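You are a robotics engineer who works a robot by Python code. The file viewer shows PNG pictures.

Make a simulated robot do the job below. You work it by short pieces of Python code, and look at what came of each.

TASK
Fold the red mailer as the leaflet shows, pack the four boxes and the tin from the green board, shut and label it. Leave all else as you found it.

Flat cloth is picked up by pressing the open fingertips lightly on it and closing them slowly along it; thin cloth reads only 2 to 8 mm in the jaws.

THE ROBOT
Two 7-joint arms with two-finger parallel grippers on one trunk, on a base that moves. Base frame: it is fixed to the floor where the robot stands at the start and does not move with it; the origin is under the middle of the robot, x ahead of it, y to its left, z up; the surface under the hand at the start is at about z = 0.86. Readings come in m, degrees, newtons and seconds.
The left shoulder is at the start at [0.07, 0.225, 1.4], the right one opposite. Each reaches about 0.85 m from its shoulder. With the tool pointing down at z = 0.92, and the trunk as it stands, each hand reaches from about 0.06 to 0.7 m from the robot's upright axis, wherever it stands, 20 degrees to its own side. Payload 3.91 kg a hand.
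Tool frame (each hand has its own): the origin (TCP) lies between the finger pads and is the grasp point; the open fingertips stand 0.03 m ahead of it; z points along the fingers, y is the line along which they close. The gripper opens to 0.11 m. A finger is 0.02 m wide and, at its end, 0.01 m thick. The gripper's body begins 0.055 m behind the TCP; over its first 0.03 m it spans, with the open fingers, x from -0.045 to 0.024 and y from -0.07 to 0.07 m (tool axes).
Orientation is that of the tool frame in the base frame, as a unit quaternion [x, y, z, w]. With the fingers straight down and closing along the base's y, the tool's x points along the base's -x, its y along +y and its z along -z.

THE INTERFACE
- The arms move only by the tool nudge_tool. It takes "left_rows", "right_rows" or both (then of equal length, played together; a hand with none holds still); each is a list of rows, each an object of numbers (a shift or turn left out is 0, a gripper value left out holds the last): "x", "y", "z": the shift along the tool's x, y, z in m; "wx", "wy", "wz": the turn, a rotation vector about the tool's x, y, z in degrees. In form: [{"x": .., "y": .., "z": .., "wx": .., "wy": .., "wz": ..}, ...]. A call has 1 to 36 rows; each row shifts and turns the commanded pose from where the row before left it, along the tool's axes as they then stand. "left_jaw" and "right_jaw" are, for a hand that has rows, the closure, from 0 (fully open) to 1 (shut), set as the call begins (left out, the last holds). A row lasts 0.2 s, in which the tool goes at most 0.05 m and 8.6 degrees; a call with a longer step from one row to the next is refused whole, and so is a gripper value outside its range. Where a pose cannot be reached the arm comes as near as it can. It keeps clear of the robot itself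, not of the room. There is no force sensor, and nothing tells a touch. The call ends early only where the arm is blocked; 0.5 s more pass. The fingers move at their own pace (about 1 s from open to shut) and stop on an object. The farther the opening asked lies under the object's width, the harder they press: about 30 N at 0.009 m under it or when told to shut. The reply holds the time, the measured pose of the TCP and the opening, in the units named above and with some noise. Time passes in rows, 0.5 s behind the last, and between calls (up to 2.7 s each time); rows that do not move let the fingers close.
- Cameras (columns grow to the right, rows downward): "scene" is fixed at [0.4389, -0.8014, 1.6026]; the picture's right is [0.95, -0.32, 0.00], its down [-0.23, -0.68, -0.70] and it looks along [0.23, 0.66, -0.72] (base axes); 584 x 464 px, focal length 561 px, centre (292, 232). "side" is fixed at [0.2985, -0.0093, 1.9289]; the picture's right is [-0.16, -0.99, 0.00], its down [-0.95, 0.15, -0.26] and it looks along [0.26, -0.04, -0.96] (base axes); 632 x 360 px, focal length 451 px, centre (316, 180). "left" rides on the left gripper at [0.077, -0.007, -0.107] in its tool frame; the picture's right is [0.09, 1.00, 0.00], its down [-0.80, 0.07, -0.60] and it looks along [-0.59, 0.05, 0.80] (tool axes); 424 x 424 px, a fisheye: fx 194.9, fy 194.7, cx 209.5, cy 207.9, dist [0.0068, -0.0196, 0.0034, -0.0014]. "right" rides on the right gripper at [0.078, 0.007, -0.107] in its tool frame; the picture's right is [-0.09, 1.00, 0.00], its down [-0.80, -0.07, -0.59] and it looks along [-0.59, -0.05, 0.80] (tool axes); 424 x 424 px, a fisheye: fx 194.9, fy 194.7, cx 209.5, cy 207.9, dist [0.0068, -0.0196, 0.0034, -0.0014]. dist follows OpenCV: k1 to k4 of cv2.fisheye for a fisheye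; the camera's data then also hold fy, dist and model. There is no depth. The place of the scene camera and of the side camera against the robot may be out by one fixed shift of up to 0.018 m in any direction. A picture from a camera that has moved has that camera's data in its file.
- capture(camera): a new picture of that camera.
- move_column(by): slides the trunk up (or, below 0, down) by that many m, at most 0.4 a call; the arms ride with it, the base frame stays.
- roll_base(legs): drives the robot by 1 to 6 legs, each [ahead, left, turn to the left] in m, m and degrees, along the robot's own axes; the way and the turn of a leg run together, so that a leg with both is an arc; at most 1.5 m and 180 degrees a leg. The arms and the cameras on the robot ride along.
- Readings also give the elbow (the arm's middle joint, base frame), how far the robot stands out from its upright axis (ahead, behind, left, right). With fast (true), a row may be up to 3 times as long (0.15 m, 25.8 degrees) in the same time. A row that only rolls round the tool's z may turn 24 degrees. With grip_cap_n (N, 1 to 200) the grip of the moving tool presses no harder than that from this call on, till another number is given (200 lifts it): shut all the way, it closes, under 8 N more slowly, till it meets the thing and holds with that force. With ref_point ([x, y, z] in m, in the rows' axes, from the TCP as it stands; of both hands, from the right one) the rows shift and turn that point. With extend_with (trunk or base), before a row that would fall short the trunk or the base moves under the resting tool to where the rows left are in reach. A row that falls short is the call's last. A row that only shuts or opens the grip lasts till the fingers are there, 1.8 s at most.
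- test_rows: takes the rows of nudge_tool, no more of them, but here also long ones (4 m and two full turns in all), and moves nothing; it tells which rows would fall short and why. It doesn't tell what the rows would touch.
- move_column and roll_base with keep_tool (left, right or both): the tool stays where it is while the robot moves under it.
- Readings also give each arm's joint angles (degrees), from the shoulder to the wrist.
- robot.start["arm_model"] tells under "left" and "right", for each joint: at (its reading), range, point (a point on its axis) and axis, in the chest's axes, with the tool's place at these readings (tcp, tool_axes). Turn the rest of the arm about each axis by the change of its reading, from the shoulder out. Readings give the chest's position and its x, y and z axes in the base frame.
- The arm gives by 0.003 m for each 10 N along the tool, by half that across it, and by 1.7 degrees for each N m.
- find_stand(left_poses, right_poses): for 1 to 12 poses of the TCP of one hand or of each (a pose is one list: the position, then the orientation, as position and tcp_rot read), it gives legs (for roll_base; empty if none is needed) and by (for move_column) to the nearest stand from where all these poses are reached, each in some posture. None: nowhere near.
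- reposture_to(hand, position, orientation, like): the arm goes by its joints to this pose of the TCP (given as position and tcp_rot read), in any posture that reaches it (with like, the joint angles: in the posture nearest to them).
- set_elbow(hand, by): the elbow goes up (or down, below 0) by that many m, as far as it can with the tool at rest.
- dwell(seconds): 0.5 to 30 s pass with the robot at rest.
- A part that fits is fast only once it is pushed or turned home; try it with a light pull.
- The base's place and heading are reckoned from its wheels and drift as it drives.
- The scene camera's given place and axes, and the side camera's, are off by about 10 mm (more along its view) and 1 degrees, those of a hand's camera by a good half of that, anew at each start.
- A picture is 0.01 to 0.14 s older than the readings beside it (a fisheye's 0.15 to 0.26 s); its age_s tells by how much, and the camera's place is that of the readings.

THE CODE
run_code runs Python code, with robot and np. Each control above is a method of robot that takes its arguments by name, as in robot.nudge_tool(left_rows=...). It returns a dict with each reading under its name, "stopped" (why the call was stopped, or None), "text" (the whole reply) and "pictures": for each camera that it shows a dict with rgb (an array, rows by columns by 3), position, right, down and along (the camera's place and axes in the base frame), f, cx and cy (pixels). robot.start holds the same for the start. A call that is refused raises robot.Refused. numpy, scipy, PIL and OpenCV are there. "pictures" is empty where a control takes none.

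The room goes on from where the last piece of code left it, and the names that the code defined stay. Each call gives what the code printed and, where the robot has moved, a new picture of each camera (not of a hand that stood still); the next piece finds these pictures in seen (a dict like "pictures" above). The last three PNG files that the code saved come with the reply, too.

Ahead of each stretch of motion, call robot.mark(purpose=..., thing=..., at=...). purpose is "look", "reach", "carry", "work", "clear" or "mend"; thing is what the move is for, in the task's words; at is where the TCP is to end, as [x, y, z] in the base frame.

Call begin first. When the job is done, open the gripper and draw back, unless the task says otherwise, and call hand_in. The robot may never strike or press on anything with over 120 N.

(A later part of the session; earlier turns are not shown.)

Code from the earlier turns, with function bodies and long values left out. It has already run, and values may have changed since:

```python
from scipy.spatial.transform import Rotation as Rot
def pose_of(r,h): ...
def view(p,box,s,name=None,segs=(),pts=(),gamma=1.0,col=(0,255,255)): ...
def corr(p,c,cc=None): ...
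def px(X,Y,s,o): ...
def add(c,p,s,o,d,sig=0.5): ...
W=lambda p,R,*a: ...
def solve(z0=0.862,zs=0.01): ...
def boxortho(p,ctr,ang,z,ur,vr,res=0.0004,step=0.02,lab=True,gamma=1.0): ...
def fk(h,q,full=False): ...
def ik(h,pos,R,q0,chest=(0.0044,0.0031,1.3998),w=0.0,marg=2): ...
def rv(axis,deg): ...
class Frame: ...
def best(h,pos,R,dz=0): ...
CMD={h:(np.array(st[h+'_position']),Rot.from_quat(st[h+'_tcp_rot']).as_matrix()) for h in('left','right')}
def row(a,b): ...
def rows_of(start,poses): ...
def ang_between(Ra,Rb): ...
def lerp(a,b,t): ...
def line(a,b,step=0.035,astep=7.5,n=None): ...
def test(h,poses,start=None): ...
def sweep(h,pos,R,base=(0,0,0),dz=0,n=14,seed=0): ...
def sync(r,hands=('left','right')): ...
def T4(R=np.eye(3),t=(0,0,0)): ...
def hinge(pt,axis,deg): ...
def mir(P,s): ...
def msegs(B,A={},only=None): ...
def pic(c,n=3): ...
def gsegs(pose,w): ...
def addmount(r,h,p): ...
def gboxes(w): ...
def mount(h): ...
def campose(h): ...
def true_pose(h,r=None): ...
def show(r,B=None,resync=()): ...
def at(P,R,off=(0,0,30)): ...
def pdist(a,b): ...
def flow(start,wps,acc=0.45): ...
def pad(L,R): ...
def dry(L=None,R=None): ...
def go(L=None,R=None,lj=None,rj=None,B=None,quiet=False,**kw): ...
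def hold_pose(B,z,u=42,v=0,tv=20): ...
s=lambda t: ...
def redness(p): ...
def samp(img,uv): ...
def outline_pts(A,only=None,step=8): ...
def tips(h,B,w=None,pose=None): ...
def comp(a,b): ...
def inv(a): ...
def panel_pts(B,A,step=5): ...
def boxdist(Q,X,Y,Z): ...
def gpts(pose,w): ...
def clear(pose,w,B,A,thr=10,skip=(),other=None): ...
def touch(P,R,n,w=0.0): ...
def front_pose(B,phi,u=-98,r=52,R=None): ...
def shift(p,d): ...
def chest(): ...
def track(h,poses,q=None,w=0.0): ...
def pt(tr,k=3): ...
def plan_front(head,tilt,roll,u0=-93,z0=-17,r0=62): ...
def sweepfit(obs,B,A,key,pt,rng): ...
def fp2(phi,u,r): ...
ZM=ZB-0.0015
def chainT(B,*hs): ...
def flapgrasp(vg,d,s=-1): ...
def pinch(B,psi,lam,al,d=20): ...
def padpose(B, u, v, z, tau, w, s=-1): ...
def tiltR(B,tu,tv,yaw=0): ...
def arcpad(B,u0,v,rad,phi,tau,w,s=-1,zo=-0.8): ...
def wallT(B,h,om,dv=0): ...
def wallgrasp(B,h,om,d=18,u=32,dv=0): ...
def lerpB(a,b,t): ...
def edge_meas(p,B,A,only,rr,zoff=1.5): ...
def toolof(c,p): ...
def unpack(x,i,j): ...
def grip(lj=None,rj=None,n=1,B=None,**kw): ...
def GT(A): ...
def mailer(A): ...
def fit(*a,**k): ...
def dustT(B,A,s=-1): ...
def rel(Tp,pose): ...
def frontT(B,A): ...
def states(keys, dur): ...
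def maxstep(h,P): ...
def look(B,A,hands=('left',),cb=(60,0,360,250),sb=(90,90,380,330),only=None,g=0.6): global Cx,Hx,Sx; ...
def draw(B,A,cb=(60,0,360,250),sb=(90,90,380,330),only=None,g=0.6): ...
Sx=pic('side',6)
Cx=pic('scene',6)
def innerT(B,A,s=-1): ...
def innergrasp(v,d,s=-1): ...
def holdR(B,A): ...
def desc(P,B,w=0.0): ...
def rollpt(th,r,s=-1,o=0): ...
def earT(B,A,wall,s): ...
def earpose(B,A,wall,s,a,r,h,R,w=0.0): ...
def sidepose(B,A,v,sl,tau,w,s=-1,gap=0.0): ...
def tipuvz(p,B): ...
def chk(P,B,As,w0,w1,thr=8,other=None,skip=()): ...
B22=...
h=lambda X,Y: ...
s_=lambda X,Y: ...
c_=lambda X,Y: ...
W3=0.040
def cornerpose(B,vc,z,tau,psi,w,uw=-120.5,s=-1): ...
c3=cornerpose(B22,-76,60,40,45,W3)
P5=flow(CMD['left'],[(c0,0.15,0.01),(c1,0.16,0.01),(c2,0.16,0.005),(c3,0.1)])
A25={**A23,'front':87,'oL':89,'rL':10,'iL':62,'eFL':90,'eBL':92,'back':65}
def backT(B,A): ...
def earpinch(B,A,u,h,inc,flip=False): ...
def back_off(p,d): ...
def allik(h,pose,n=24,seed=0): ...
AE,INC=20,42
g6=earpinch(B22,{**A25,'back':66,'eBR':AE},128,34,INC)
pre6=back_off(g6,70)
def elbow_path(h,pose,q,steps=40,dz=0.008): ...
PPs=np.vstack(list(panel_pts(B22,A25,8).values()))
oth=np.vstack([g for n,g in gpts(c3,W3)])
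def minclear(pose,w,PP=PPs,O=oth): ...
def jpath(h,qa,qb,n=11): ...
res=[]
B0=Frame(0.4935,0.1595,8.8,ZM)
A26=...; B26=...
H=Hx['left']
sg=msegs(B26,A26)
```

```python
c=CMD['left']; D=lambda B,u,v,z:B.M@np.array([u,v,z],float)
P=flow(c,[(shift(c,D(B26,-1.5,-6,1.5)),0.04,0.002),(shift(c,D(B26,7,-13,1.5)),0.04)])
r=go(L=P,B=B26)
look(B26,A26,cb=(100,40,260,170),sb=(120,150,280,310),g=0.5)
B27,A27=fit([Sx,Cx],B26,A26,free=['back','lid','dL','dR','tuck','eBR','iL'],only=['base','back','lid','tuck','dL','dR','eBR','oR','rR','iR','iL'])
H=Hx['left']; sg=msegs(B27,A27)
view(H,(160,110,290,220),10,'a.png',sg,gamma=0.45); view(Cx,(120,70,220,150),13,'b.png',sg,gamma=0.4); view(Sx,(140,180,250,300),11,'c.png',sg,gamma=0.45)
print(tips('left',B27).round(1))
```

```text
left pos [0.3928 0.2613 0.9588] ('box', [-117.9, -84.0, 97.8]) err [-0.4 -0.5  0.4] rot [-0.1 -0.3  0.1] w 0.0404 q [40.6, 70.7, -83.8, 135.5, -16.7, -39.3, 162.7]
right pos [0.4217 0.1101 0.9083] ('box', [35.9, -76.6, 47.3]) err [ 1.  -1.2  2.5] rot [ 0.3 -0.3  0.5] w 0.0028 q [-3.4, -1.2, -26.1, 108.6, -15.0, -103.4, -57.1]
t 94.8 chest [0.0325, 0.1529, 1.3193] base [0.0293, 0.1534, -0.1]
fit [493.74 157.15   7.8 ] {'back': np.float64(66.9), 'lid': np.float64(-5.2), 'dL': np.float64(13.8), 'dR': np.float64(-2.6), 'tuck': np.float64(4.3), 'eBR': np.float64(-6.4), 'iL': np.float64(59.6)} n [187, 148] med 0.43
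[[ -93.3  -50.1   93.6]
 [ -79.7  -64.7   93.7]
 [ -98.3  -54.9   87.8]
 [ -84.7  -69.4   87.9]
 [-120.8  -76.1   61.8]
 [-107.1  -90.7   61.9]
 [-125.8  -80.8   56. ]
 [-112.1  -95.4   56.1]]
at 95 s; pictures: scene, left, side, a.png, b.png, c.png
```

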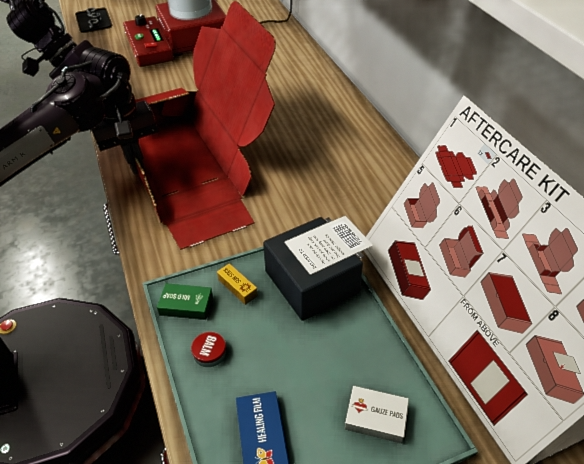

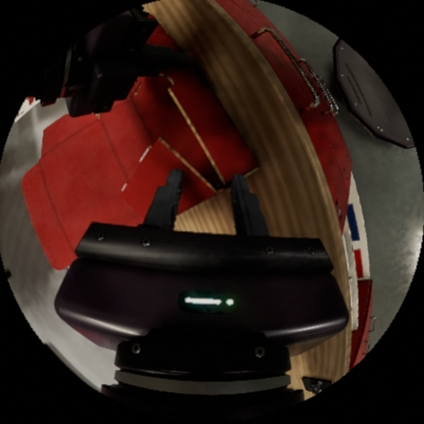

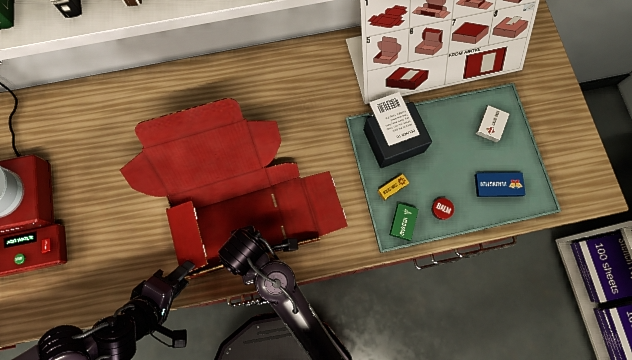

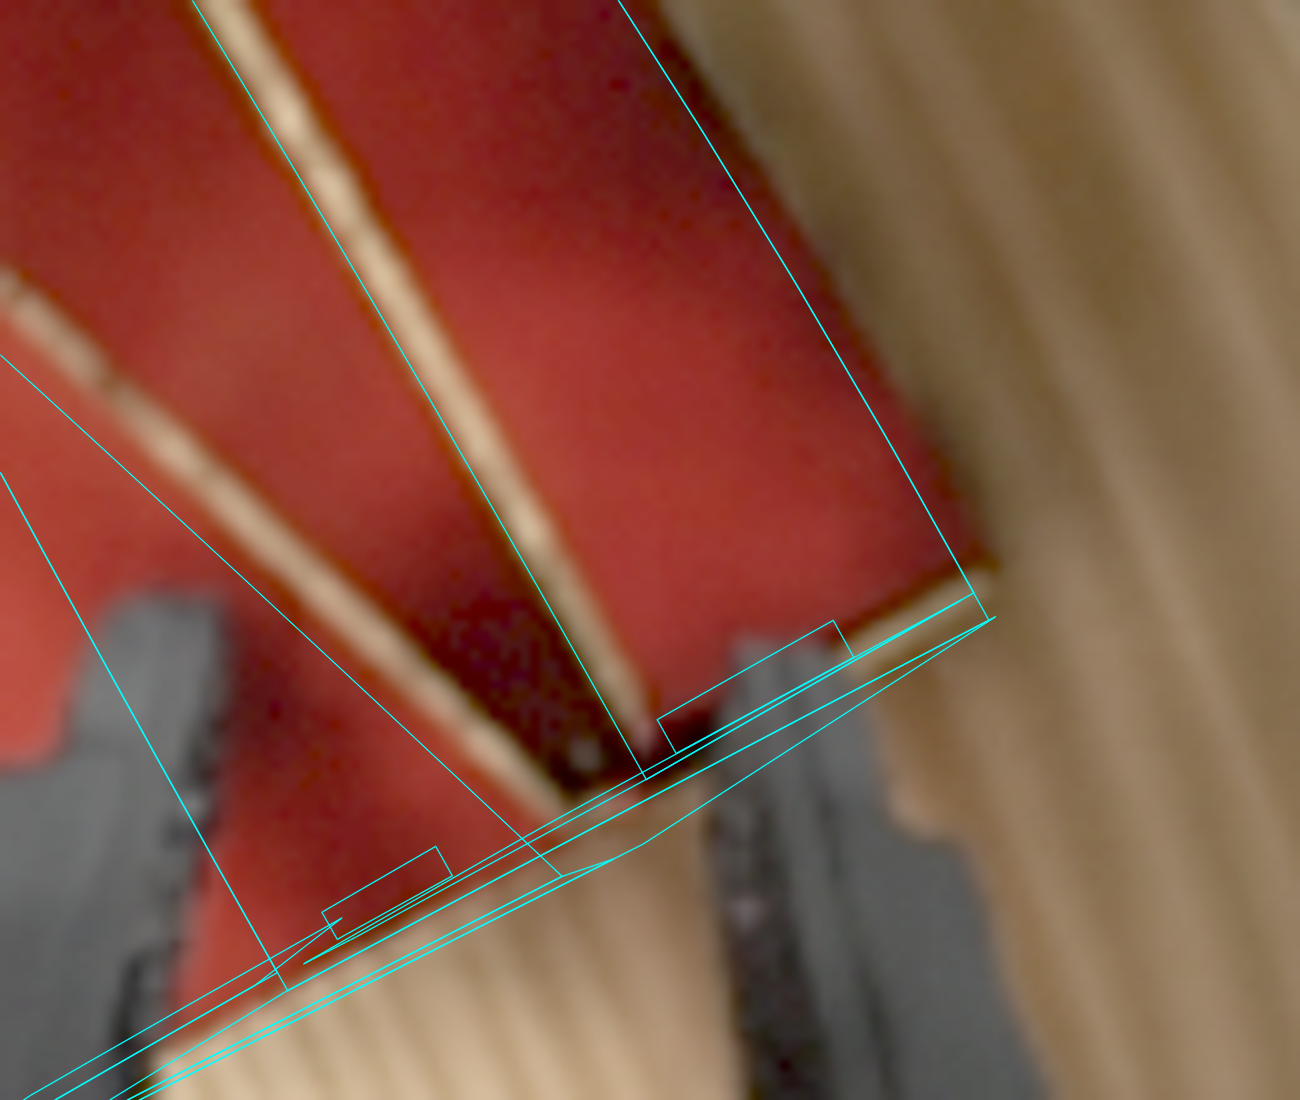

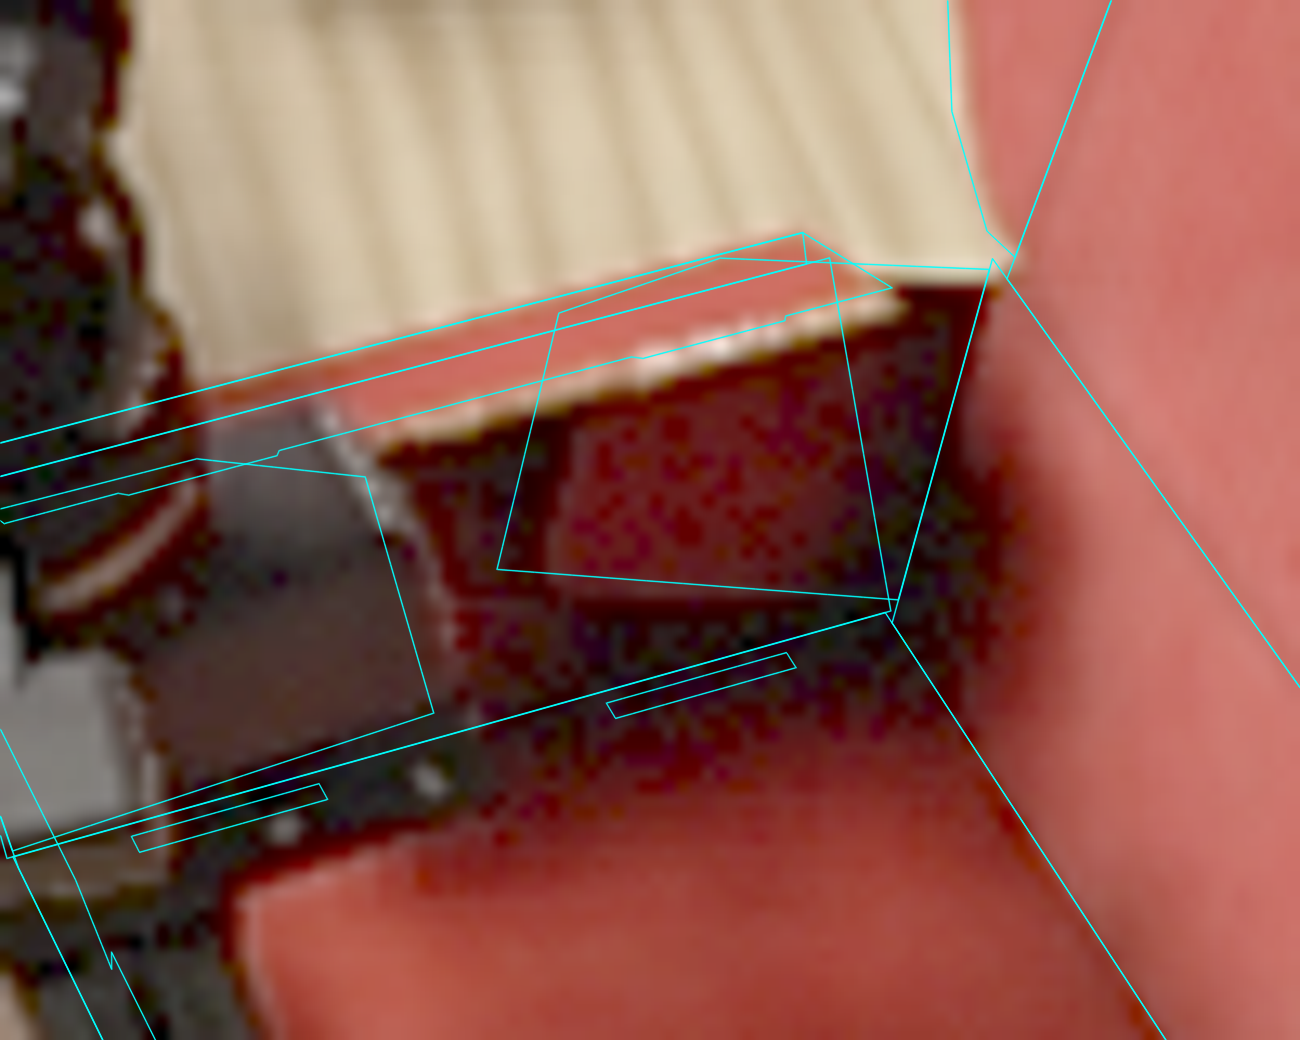

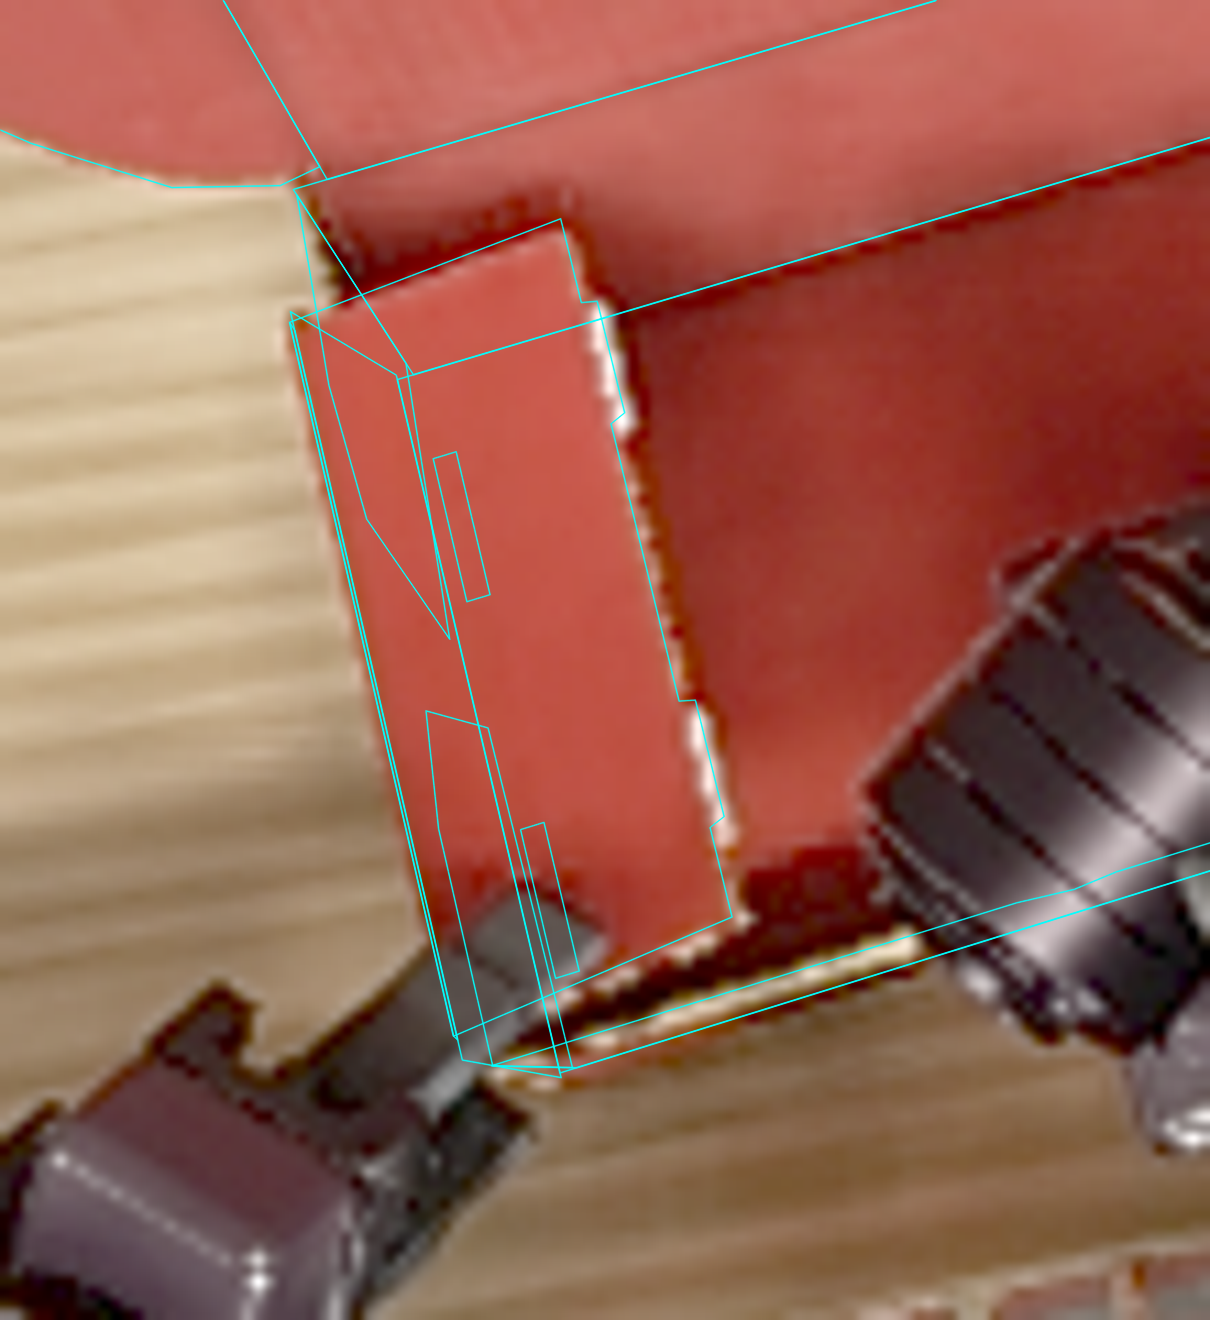

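```python
c=CMD['left']
P=flow(c,[(shift(c,D(B27,-0.7,1.2,-6.5)),0.03)])
r=go(L=P,B=B27)
look(B27,A27,cb=(100,40,260,170),sb=(120,150,280,310),g=0.5)
H=Hx['left']; sg=msegs(B27,A27)
view(H,(160,110,290,220),10,'a.png',sg,gamma=0.45); view(Cx,(120,70,220,150),13,'b.png',sg,gamma=0.4); view(Sx,(140,180,250,300),11,'c.png',sg,gamma=0.45)
print(tips('left',B27).round(1))
```

```text
left pos [0.3924 0.2597 0.9567] ('box', [-115.4, -86.5, 95.7]) err [ 1.9 -2.3  4.8] rot [ 0.1 -0.9 -0.2] w 0.0415 q [39.9, 70.7, -84.2, 134.9, -14.8, -38.4, 161.0]
right pos [0.4189 0.1103 0.9081] ('box', [36.3, -80.5, 47.1]) err [ 0.4 -3.9  2.3] rot [ 0.3 -0.2  0.4] w 0.0028 q [-3.3, -1.2, -26.1, 108.4, -14.9, -103.3, -57.1]
t 95.5 chest [0.0329, 0.1522, 1.3193] base [0.0292, 0.1534, -0.1]
[[ -91.3  -50.6   92.3]
 [ -77.7  -65.2   92.4]
 [ -96.3  -55.2   86.4]
 [ -82.7  -69.9   86.6]
 [-119.2  -76.8   59.3]
 [-105.6  -91.5   59.5]
 [-124.1  -81.5   53.4]
 [-110.5  -96.1   53.6]]
at 96 s; pictures: scene, side, a.png, b.png, c.png
```

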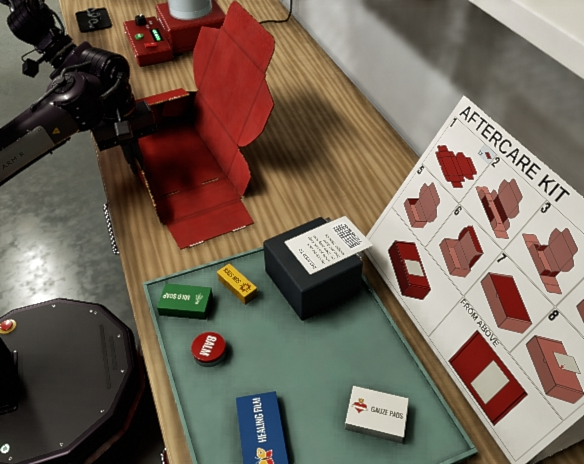

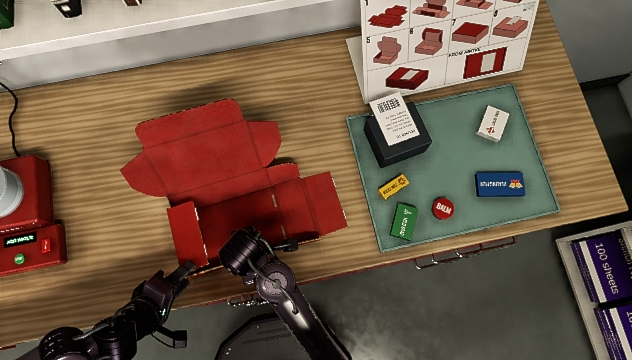

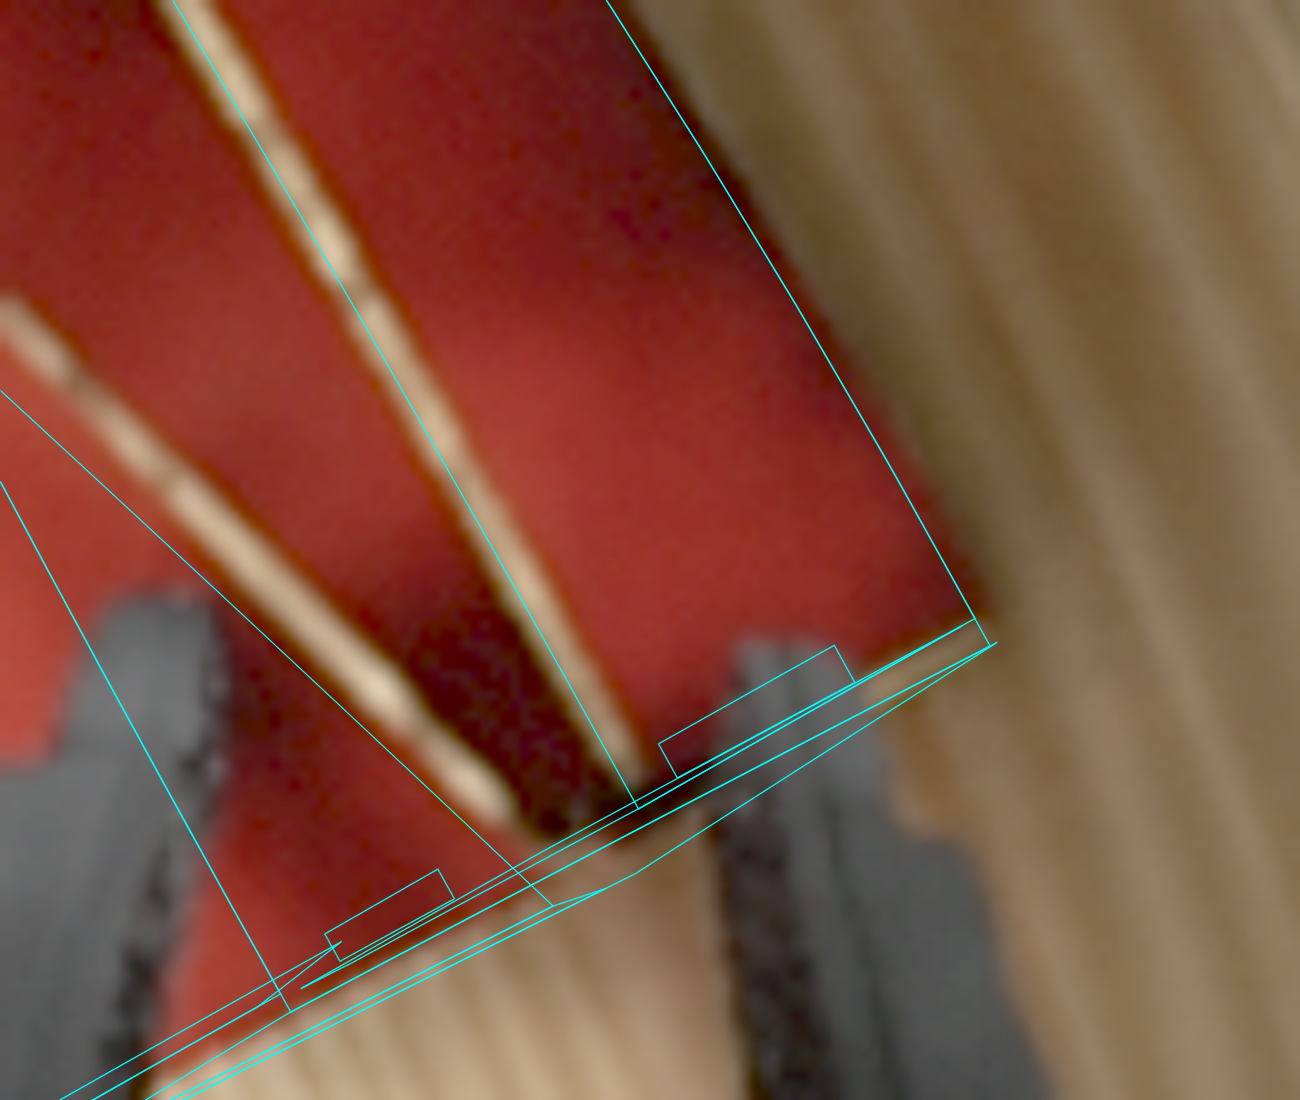

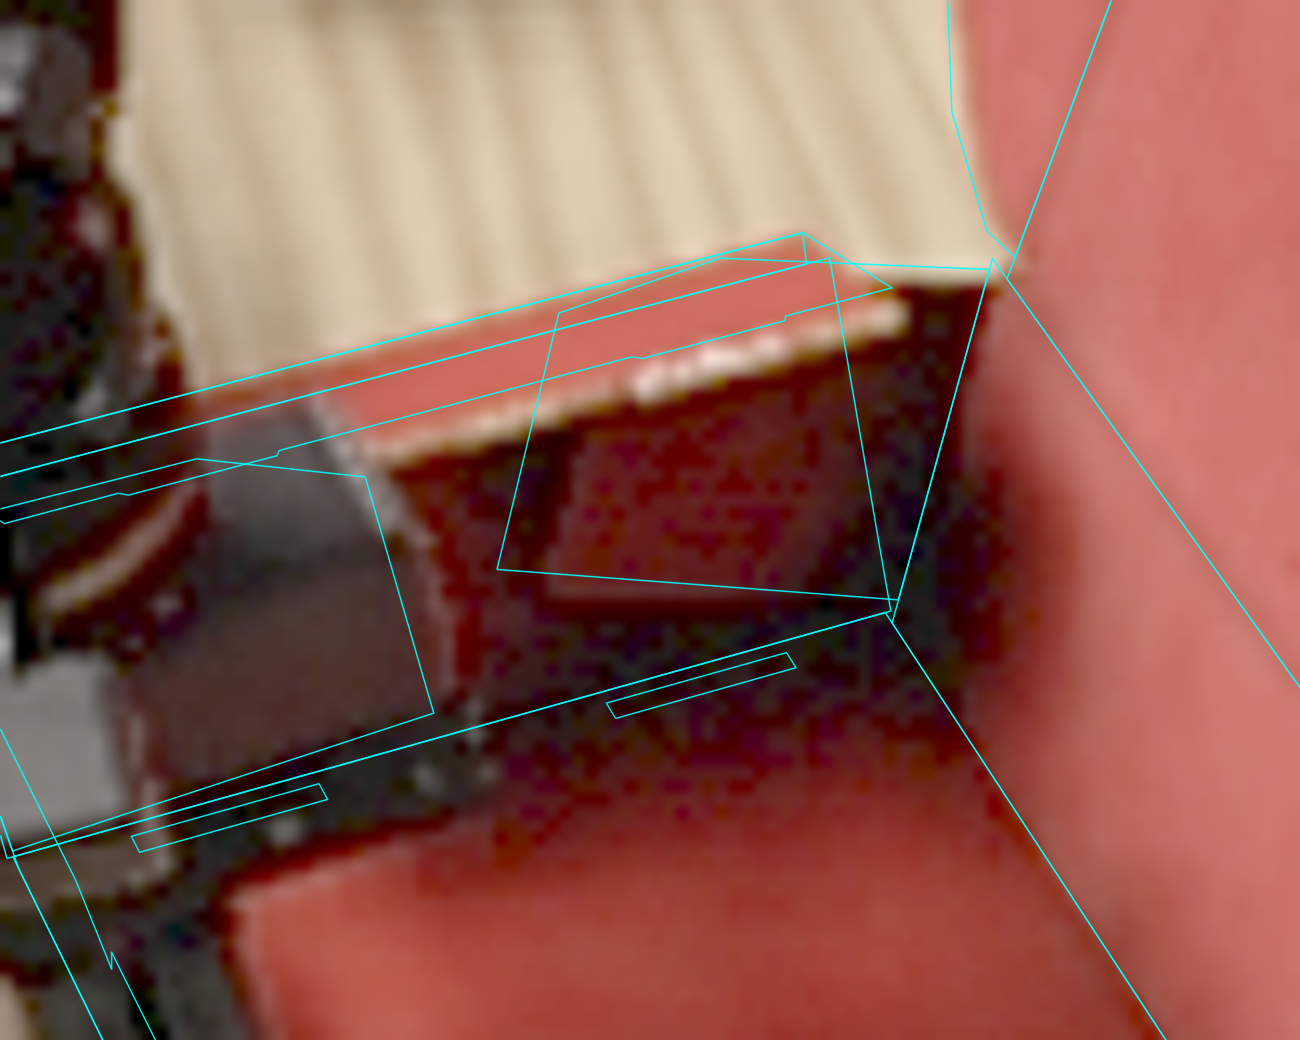

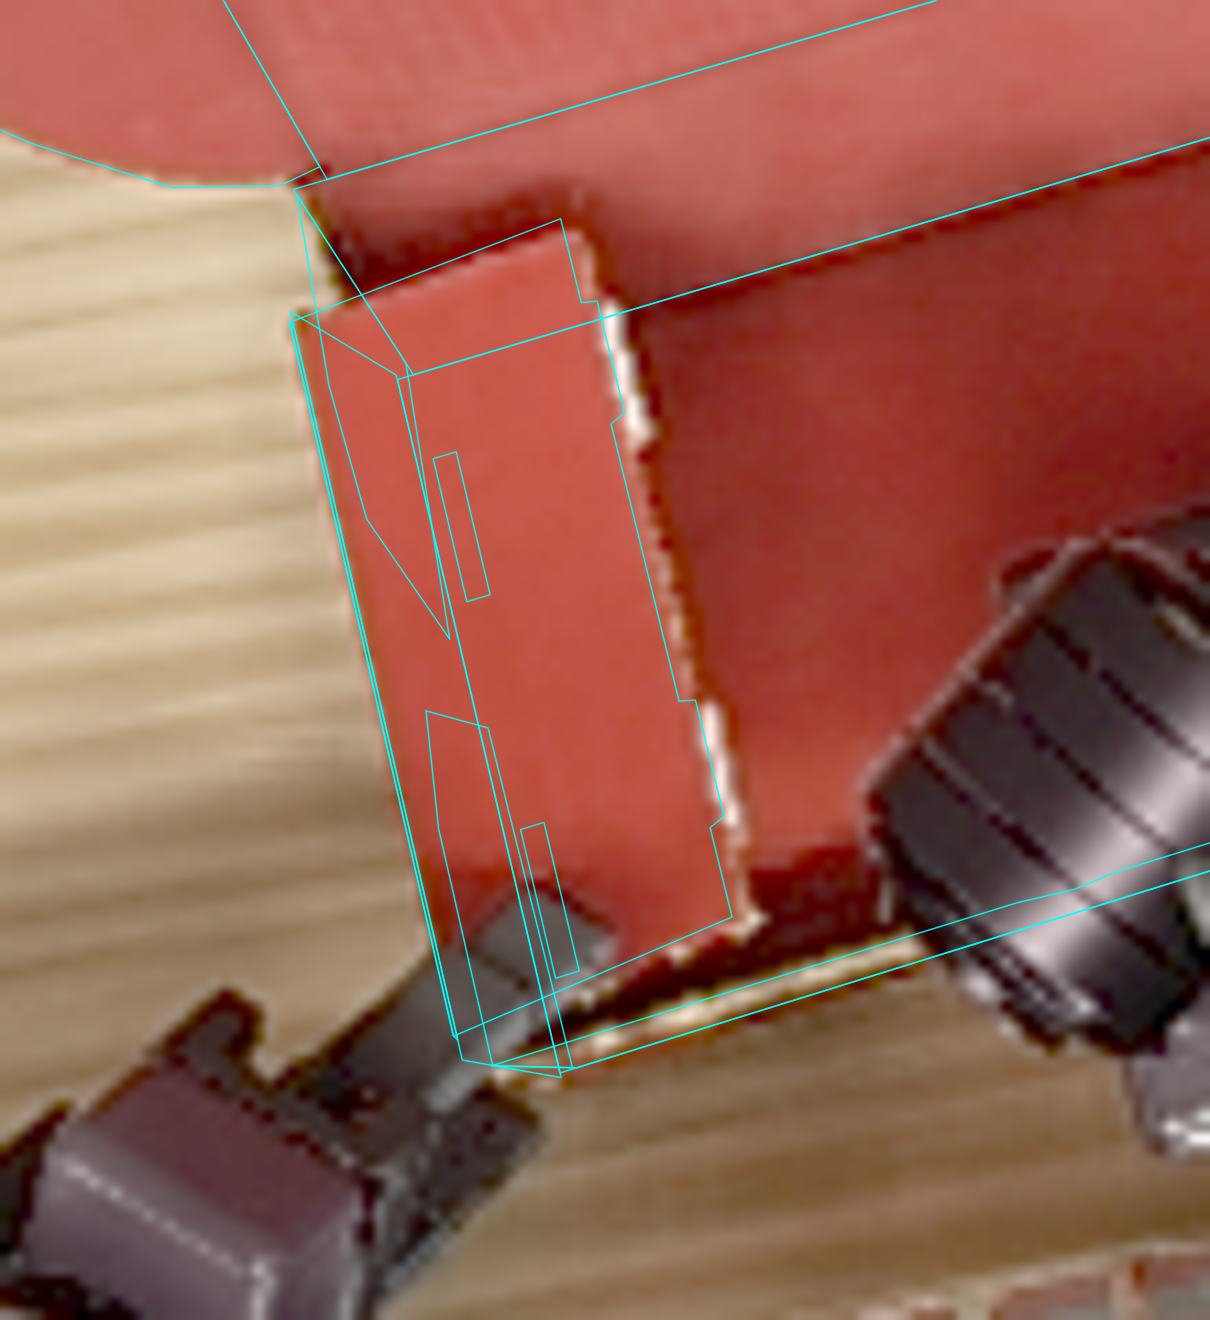

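```python
g6=earpinch(B27,{**A27,'back':67,'eBR':AE},128,34,INC); pre6=back_off(g6,70)
s0=at(B27.p(75,-70,112),tiltR(B27,3,26,90)); e0=at(B27.p(165,-25,135),tiltR(B27,-20,33,90))
P=[CMD['right']]+flow(CMD['right'],[(back_off(CMD['right'],58),0.18,0.02),(s0,0.2)])
qa=track('right',P)[-1][0]; qb,e,er=ik('right',*e0,np.array([35,70,-51,126,-47,-25,28.]),chest())
PPs=np.vstack(list(panel_pts(B27,A27,8).values())); oth=np.vstack([g for n,g in gpts(CMD['left'],W3)])
print(np.round(qa),np.round(qb),e,[round(minclear(p,0.03,PPs,oth)) for p in P],[round(minclear(p,0.03,PPs,oth)) for p in jpath('right',qa,qb)])
t=dry(R=P); print(t)
if 'every row' in t:
    robot.mark(purpose='reach',thing='back wall of the red mailer (by its right ear)',at=[float(x) for x in g6[0]])
    r=go(R=P,rj=1-0.028/0.11,B=B27)
    look(B27,A27,cb=(100,40,260,170),sb=(120,150,280,310),g=0.5)
    view(Hx['left'],(160,110,290,220),10,'c.png',msegs(B27,A27),gamma=0.45)
```

```text
[ -4.  17. -32. 130. -18. -97. -44.] [ 35.  71. -51. 127. -47. -23.  26.] 3.969690353677852e-06 [13, 13, 13, 16, 21, 29, 34, 36] [36, 44, 61, 75, 82, 85, 85, 82, 78, 73, 67]
every row is in reach
left pos [0.3939 0.2598 0.9562] ('box', [-115.3, -85.0, 95.2]) err [ 2.  -0.8  4.3] rot [-0.  -0.6 -0.2] w 0.0415 q [39.9, 70.7, -84.2, 134.8, -15.0, -38.3, 161.1]
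right pos [0.4179 0.071  0.998 ] ('box', [75.1, -86.9, 137.0]) err [ 1.6 -3.7 -1.9] rot [ 0.1 -0.2  0.1] w 0.0277 q [-4.5, 18.1, -31.7, 131.6, -18.8, -96.3, -43.2]
t 97.9 chest [0.0334, 0.1517, 1.3191] base [0.0292, 0.1535, -0.1]
at 98 s; pictures: scene, right, side, a.png, b.png, c.png
```

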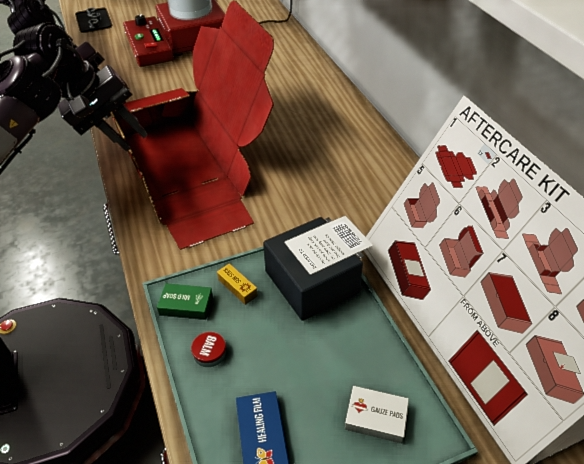

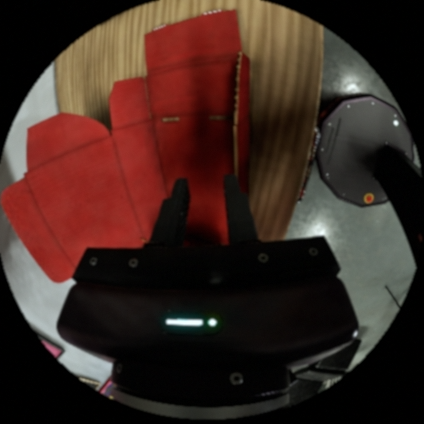

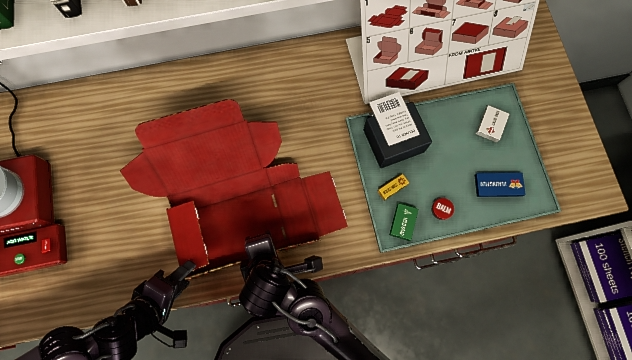

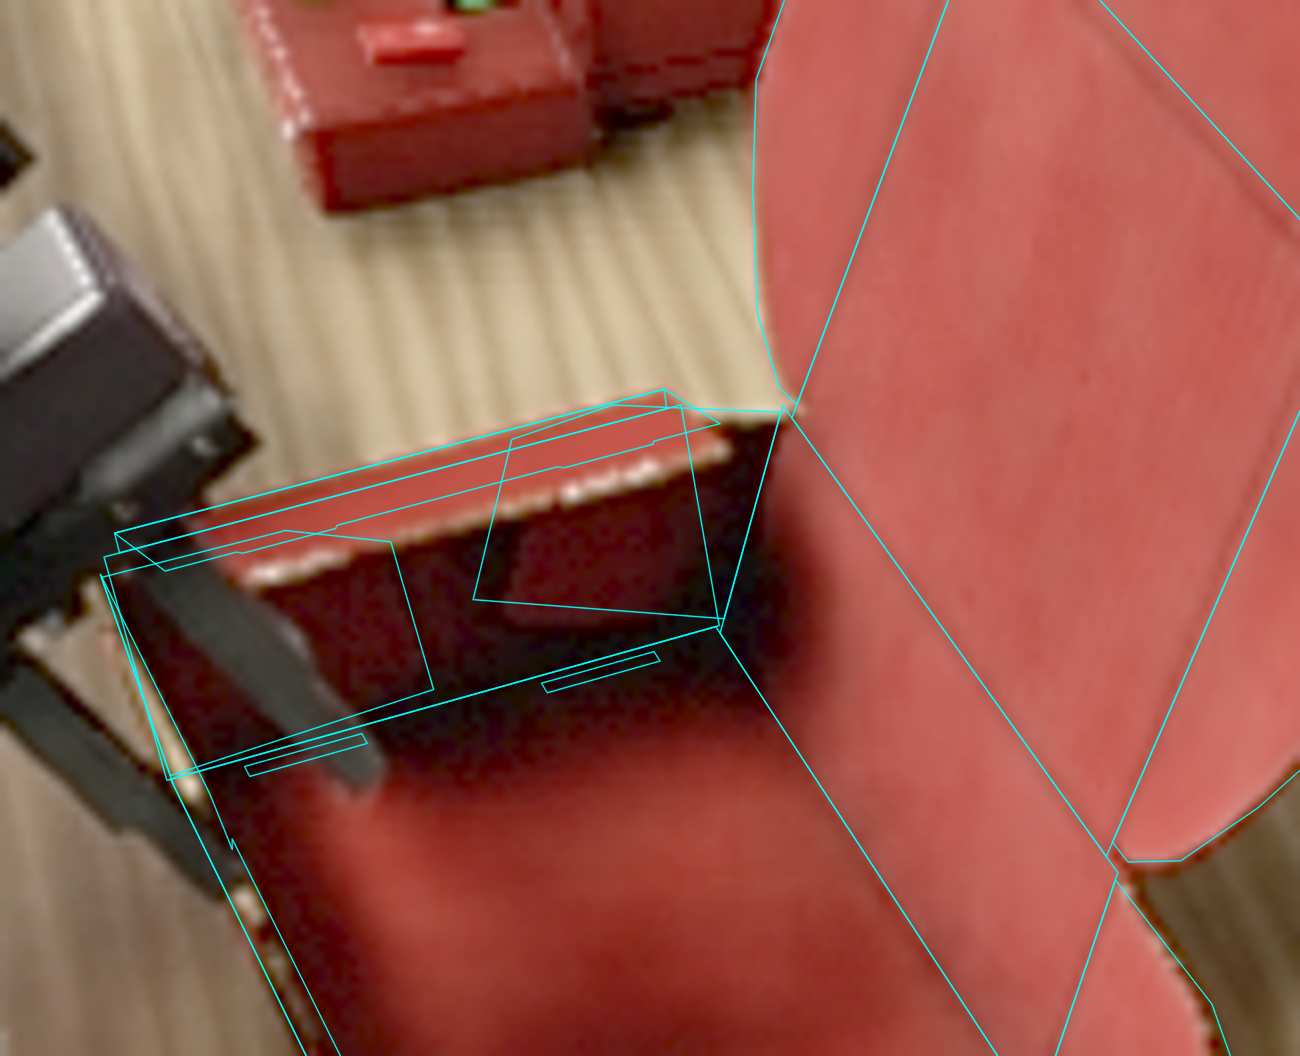

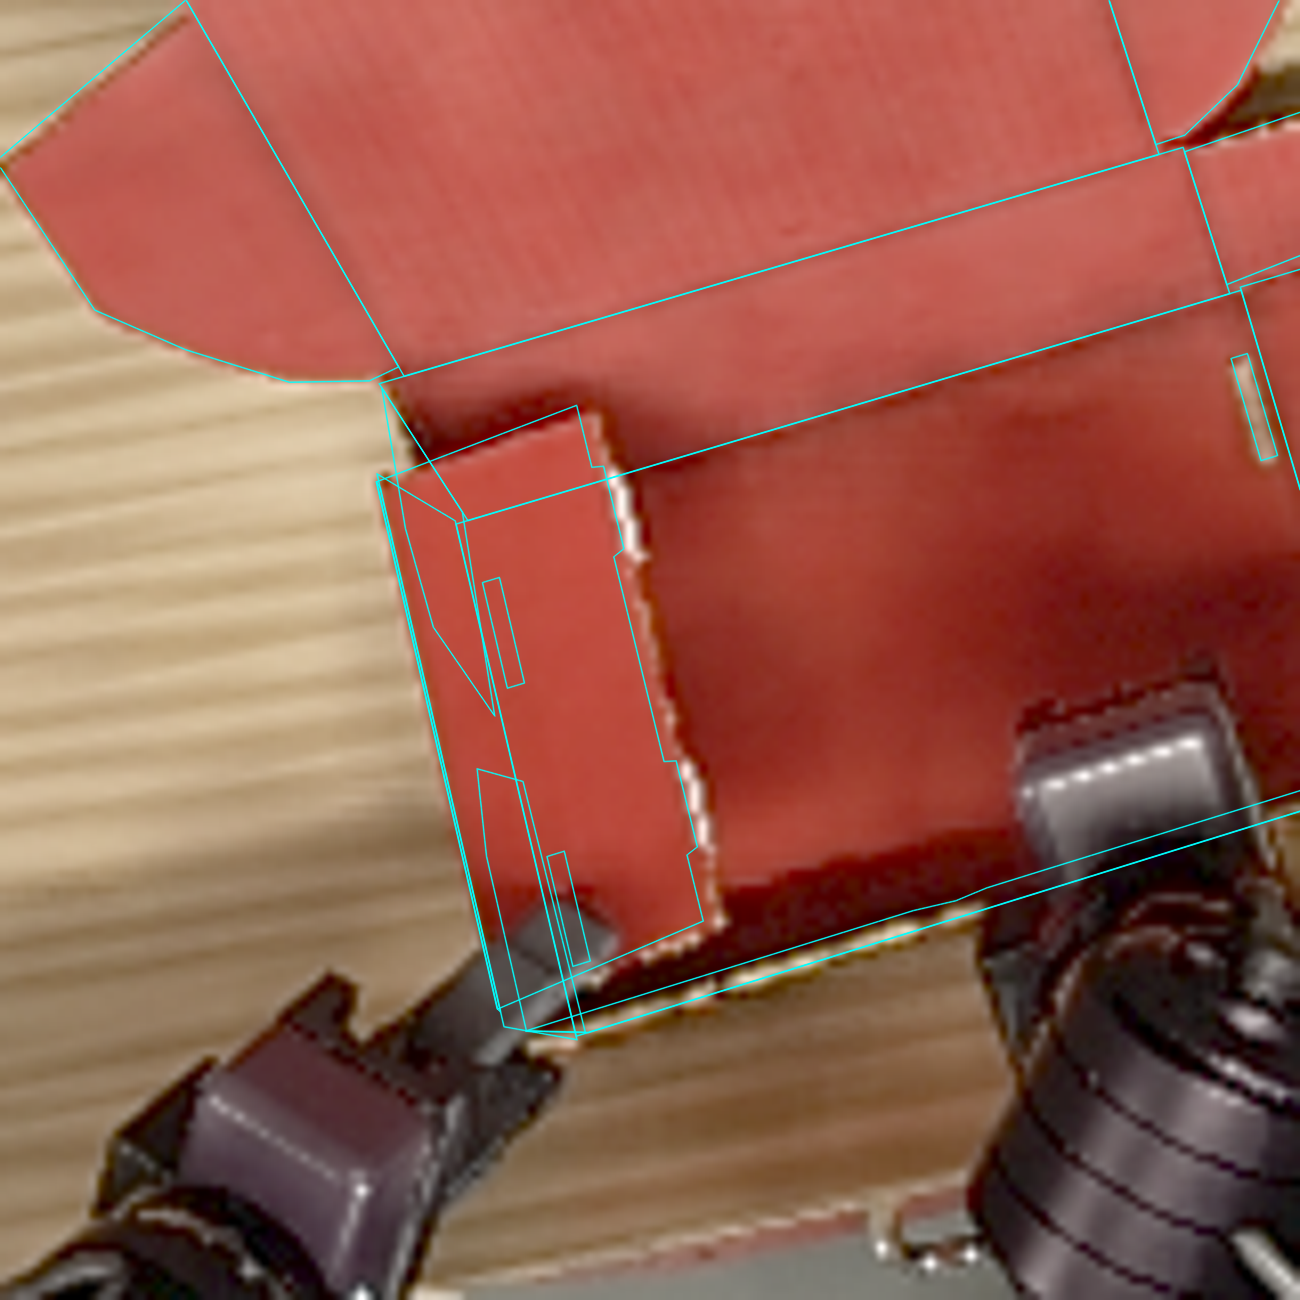

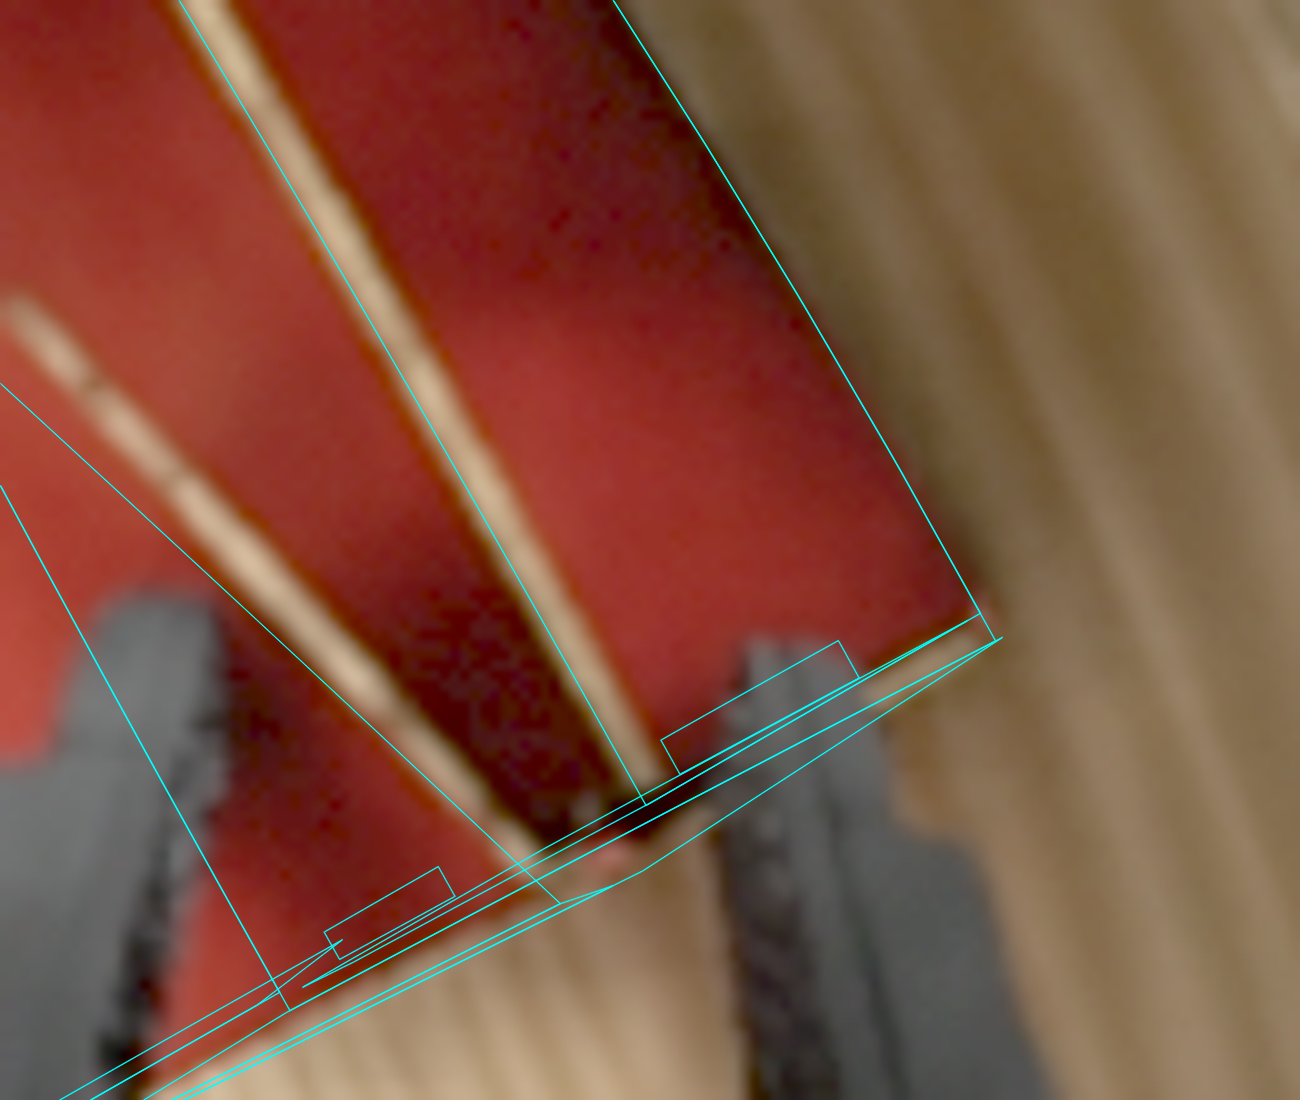

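```python
r=robot.reposture_to(hand='right',position=[float(x) for x in e0[0]],orientation=[float(x) for x in Rot.from_matrix(e0[1]).as_quat()],like=[float(x) for x in qb])
CMD['right']=e0; show(r,B27); print(r['text'][:400])
P6=flow(e0,[(pre6,0.22,0.03),(g6,0.12)]); pt(track('right',P6),3)
chk(P6,B27,{**A27},0.028,0.07,12)
print(dry(R=P6+[earpinch(B27,{**A27,'back':b,'eBR':AE},128,34,INC) for b in np.linspace(67,88,6)[1:]]))
```

```text
left pos [0.3929 0.2595 0.9553] ('box', [-115.1, -86.0, 94.3]) err [ 2.1 -1.7  3.5] rot [-0.1 -0.5 -0.2] w 0.0415 q [39.7, 70.5, -84.4, 134.5, -14.7, -38.5, 160.8]
right pos [ 0.4783 -0.0215  1.0198] ('box', [174.9, -39.6, 158.8]) err [0.2 1.4 0.4] rot [-0.2 -0.1 -0. ] w 0.0277 q [32.9, 71.5, -48.7, 128.1, -46.8, -23.1, 25.9]
t 100.9 chest [0.0335, 0.1502, 1.3201] base [0.0292, 0.1534, -0.1]
clock: 100.9
left_position: [0.3926, 0.2604, 0.9563]
left_tcp_rot: [-0.403, 0.848, -0.313, 0.144]
left_gripper_width: 0.0415
left_joint angles: [39.7, 70.5, -84.4, 134.5, -14.7, -38.5, 160.8]
left_elbow: [0.1824, 0.6541, 1.2299]
right_position: [0.477, -0.0218, 1.0192]
right_tcp_rot: [0.712, -0.621, 0.058, -0.325]
right_gripper_width: 0.0277
right_joint angles: [32.9, 71.5, -48.7, 128.1, -46.8, -2
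   [35, 69, -49, 125, -50, -21, 28] 0.0 0.0
   [45, 55, -49, 101, -67, -5, 35] 0.0 0.0
   [58, 38, -56, 63, -81, 11, 32] 0.0 0.0
   [65, 24, -71, 38, -78, 25, 29] 0.0 0.0
   [64, 23, -72, 37, -77, 24, 29] 0.0 0.0
0 [166. -19. 132.] {}
1 [167.  -7. 125.] {}
2 [169.   8. 118.] {}
3 [170.  23. 110.] {}
4 [172.  38. 103.] {}
5 [173.  53.  97.] {}
6 [174.  68.  90.] {}
7 [173.  83.  82.] {}
8 [154.  86.  61.] {'tip/eBR': 7.3}
9 [138.  85.  44.] {'tip/eBR': 10.5, 'fing/eBR': 7.3}
10 [127.  85.  33.] {'fing/eBR': 7.3, 'tip/table': 11.3}
every row is in reach
at 101 s; pictures: scene, right, side
```

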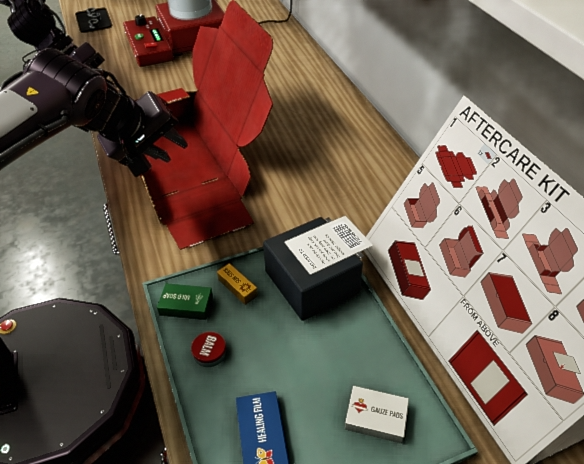

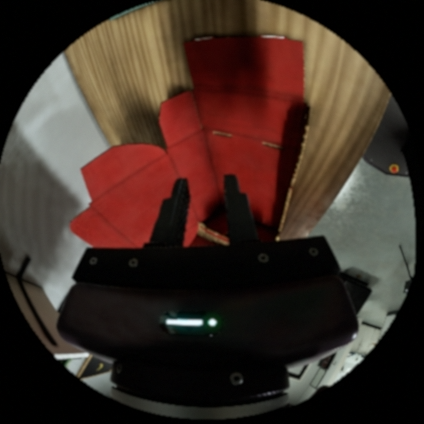

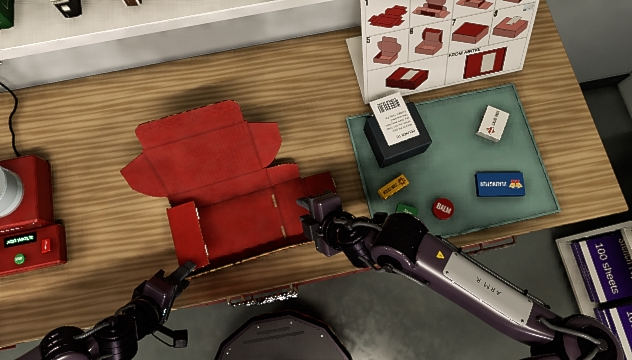

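```python
Sx=pic('side');Cx=pic('scene')
view(Sx,(335,80,455,180),10,'a.png',gamma=0.5); view(Cx,(250,200,390,330),9,'b.png',gamma=0.5)
```

```text
at 101 s; pictures: a.png, b.png
```

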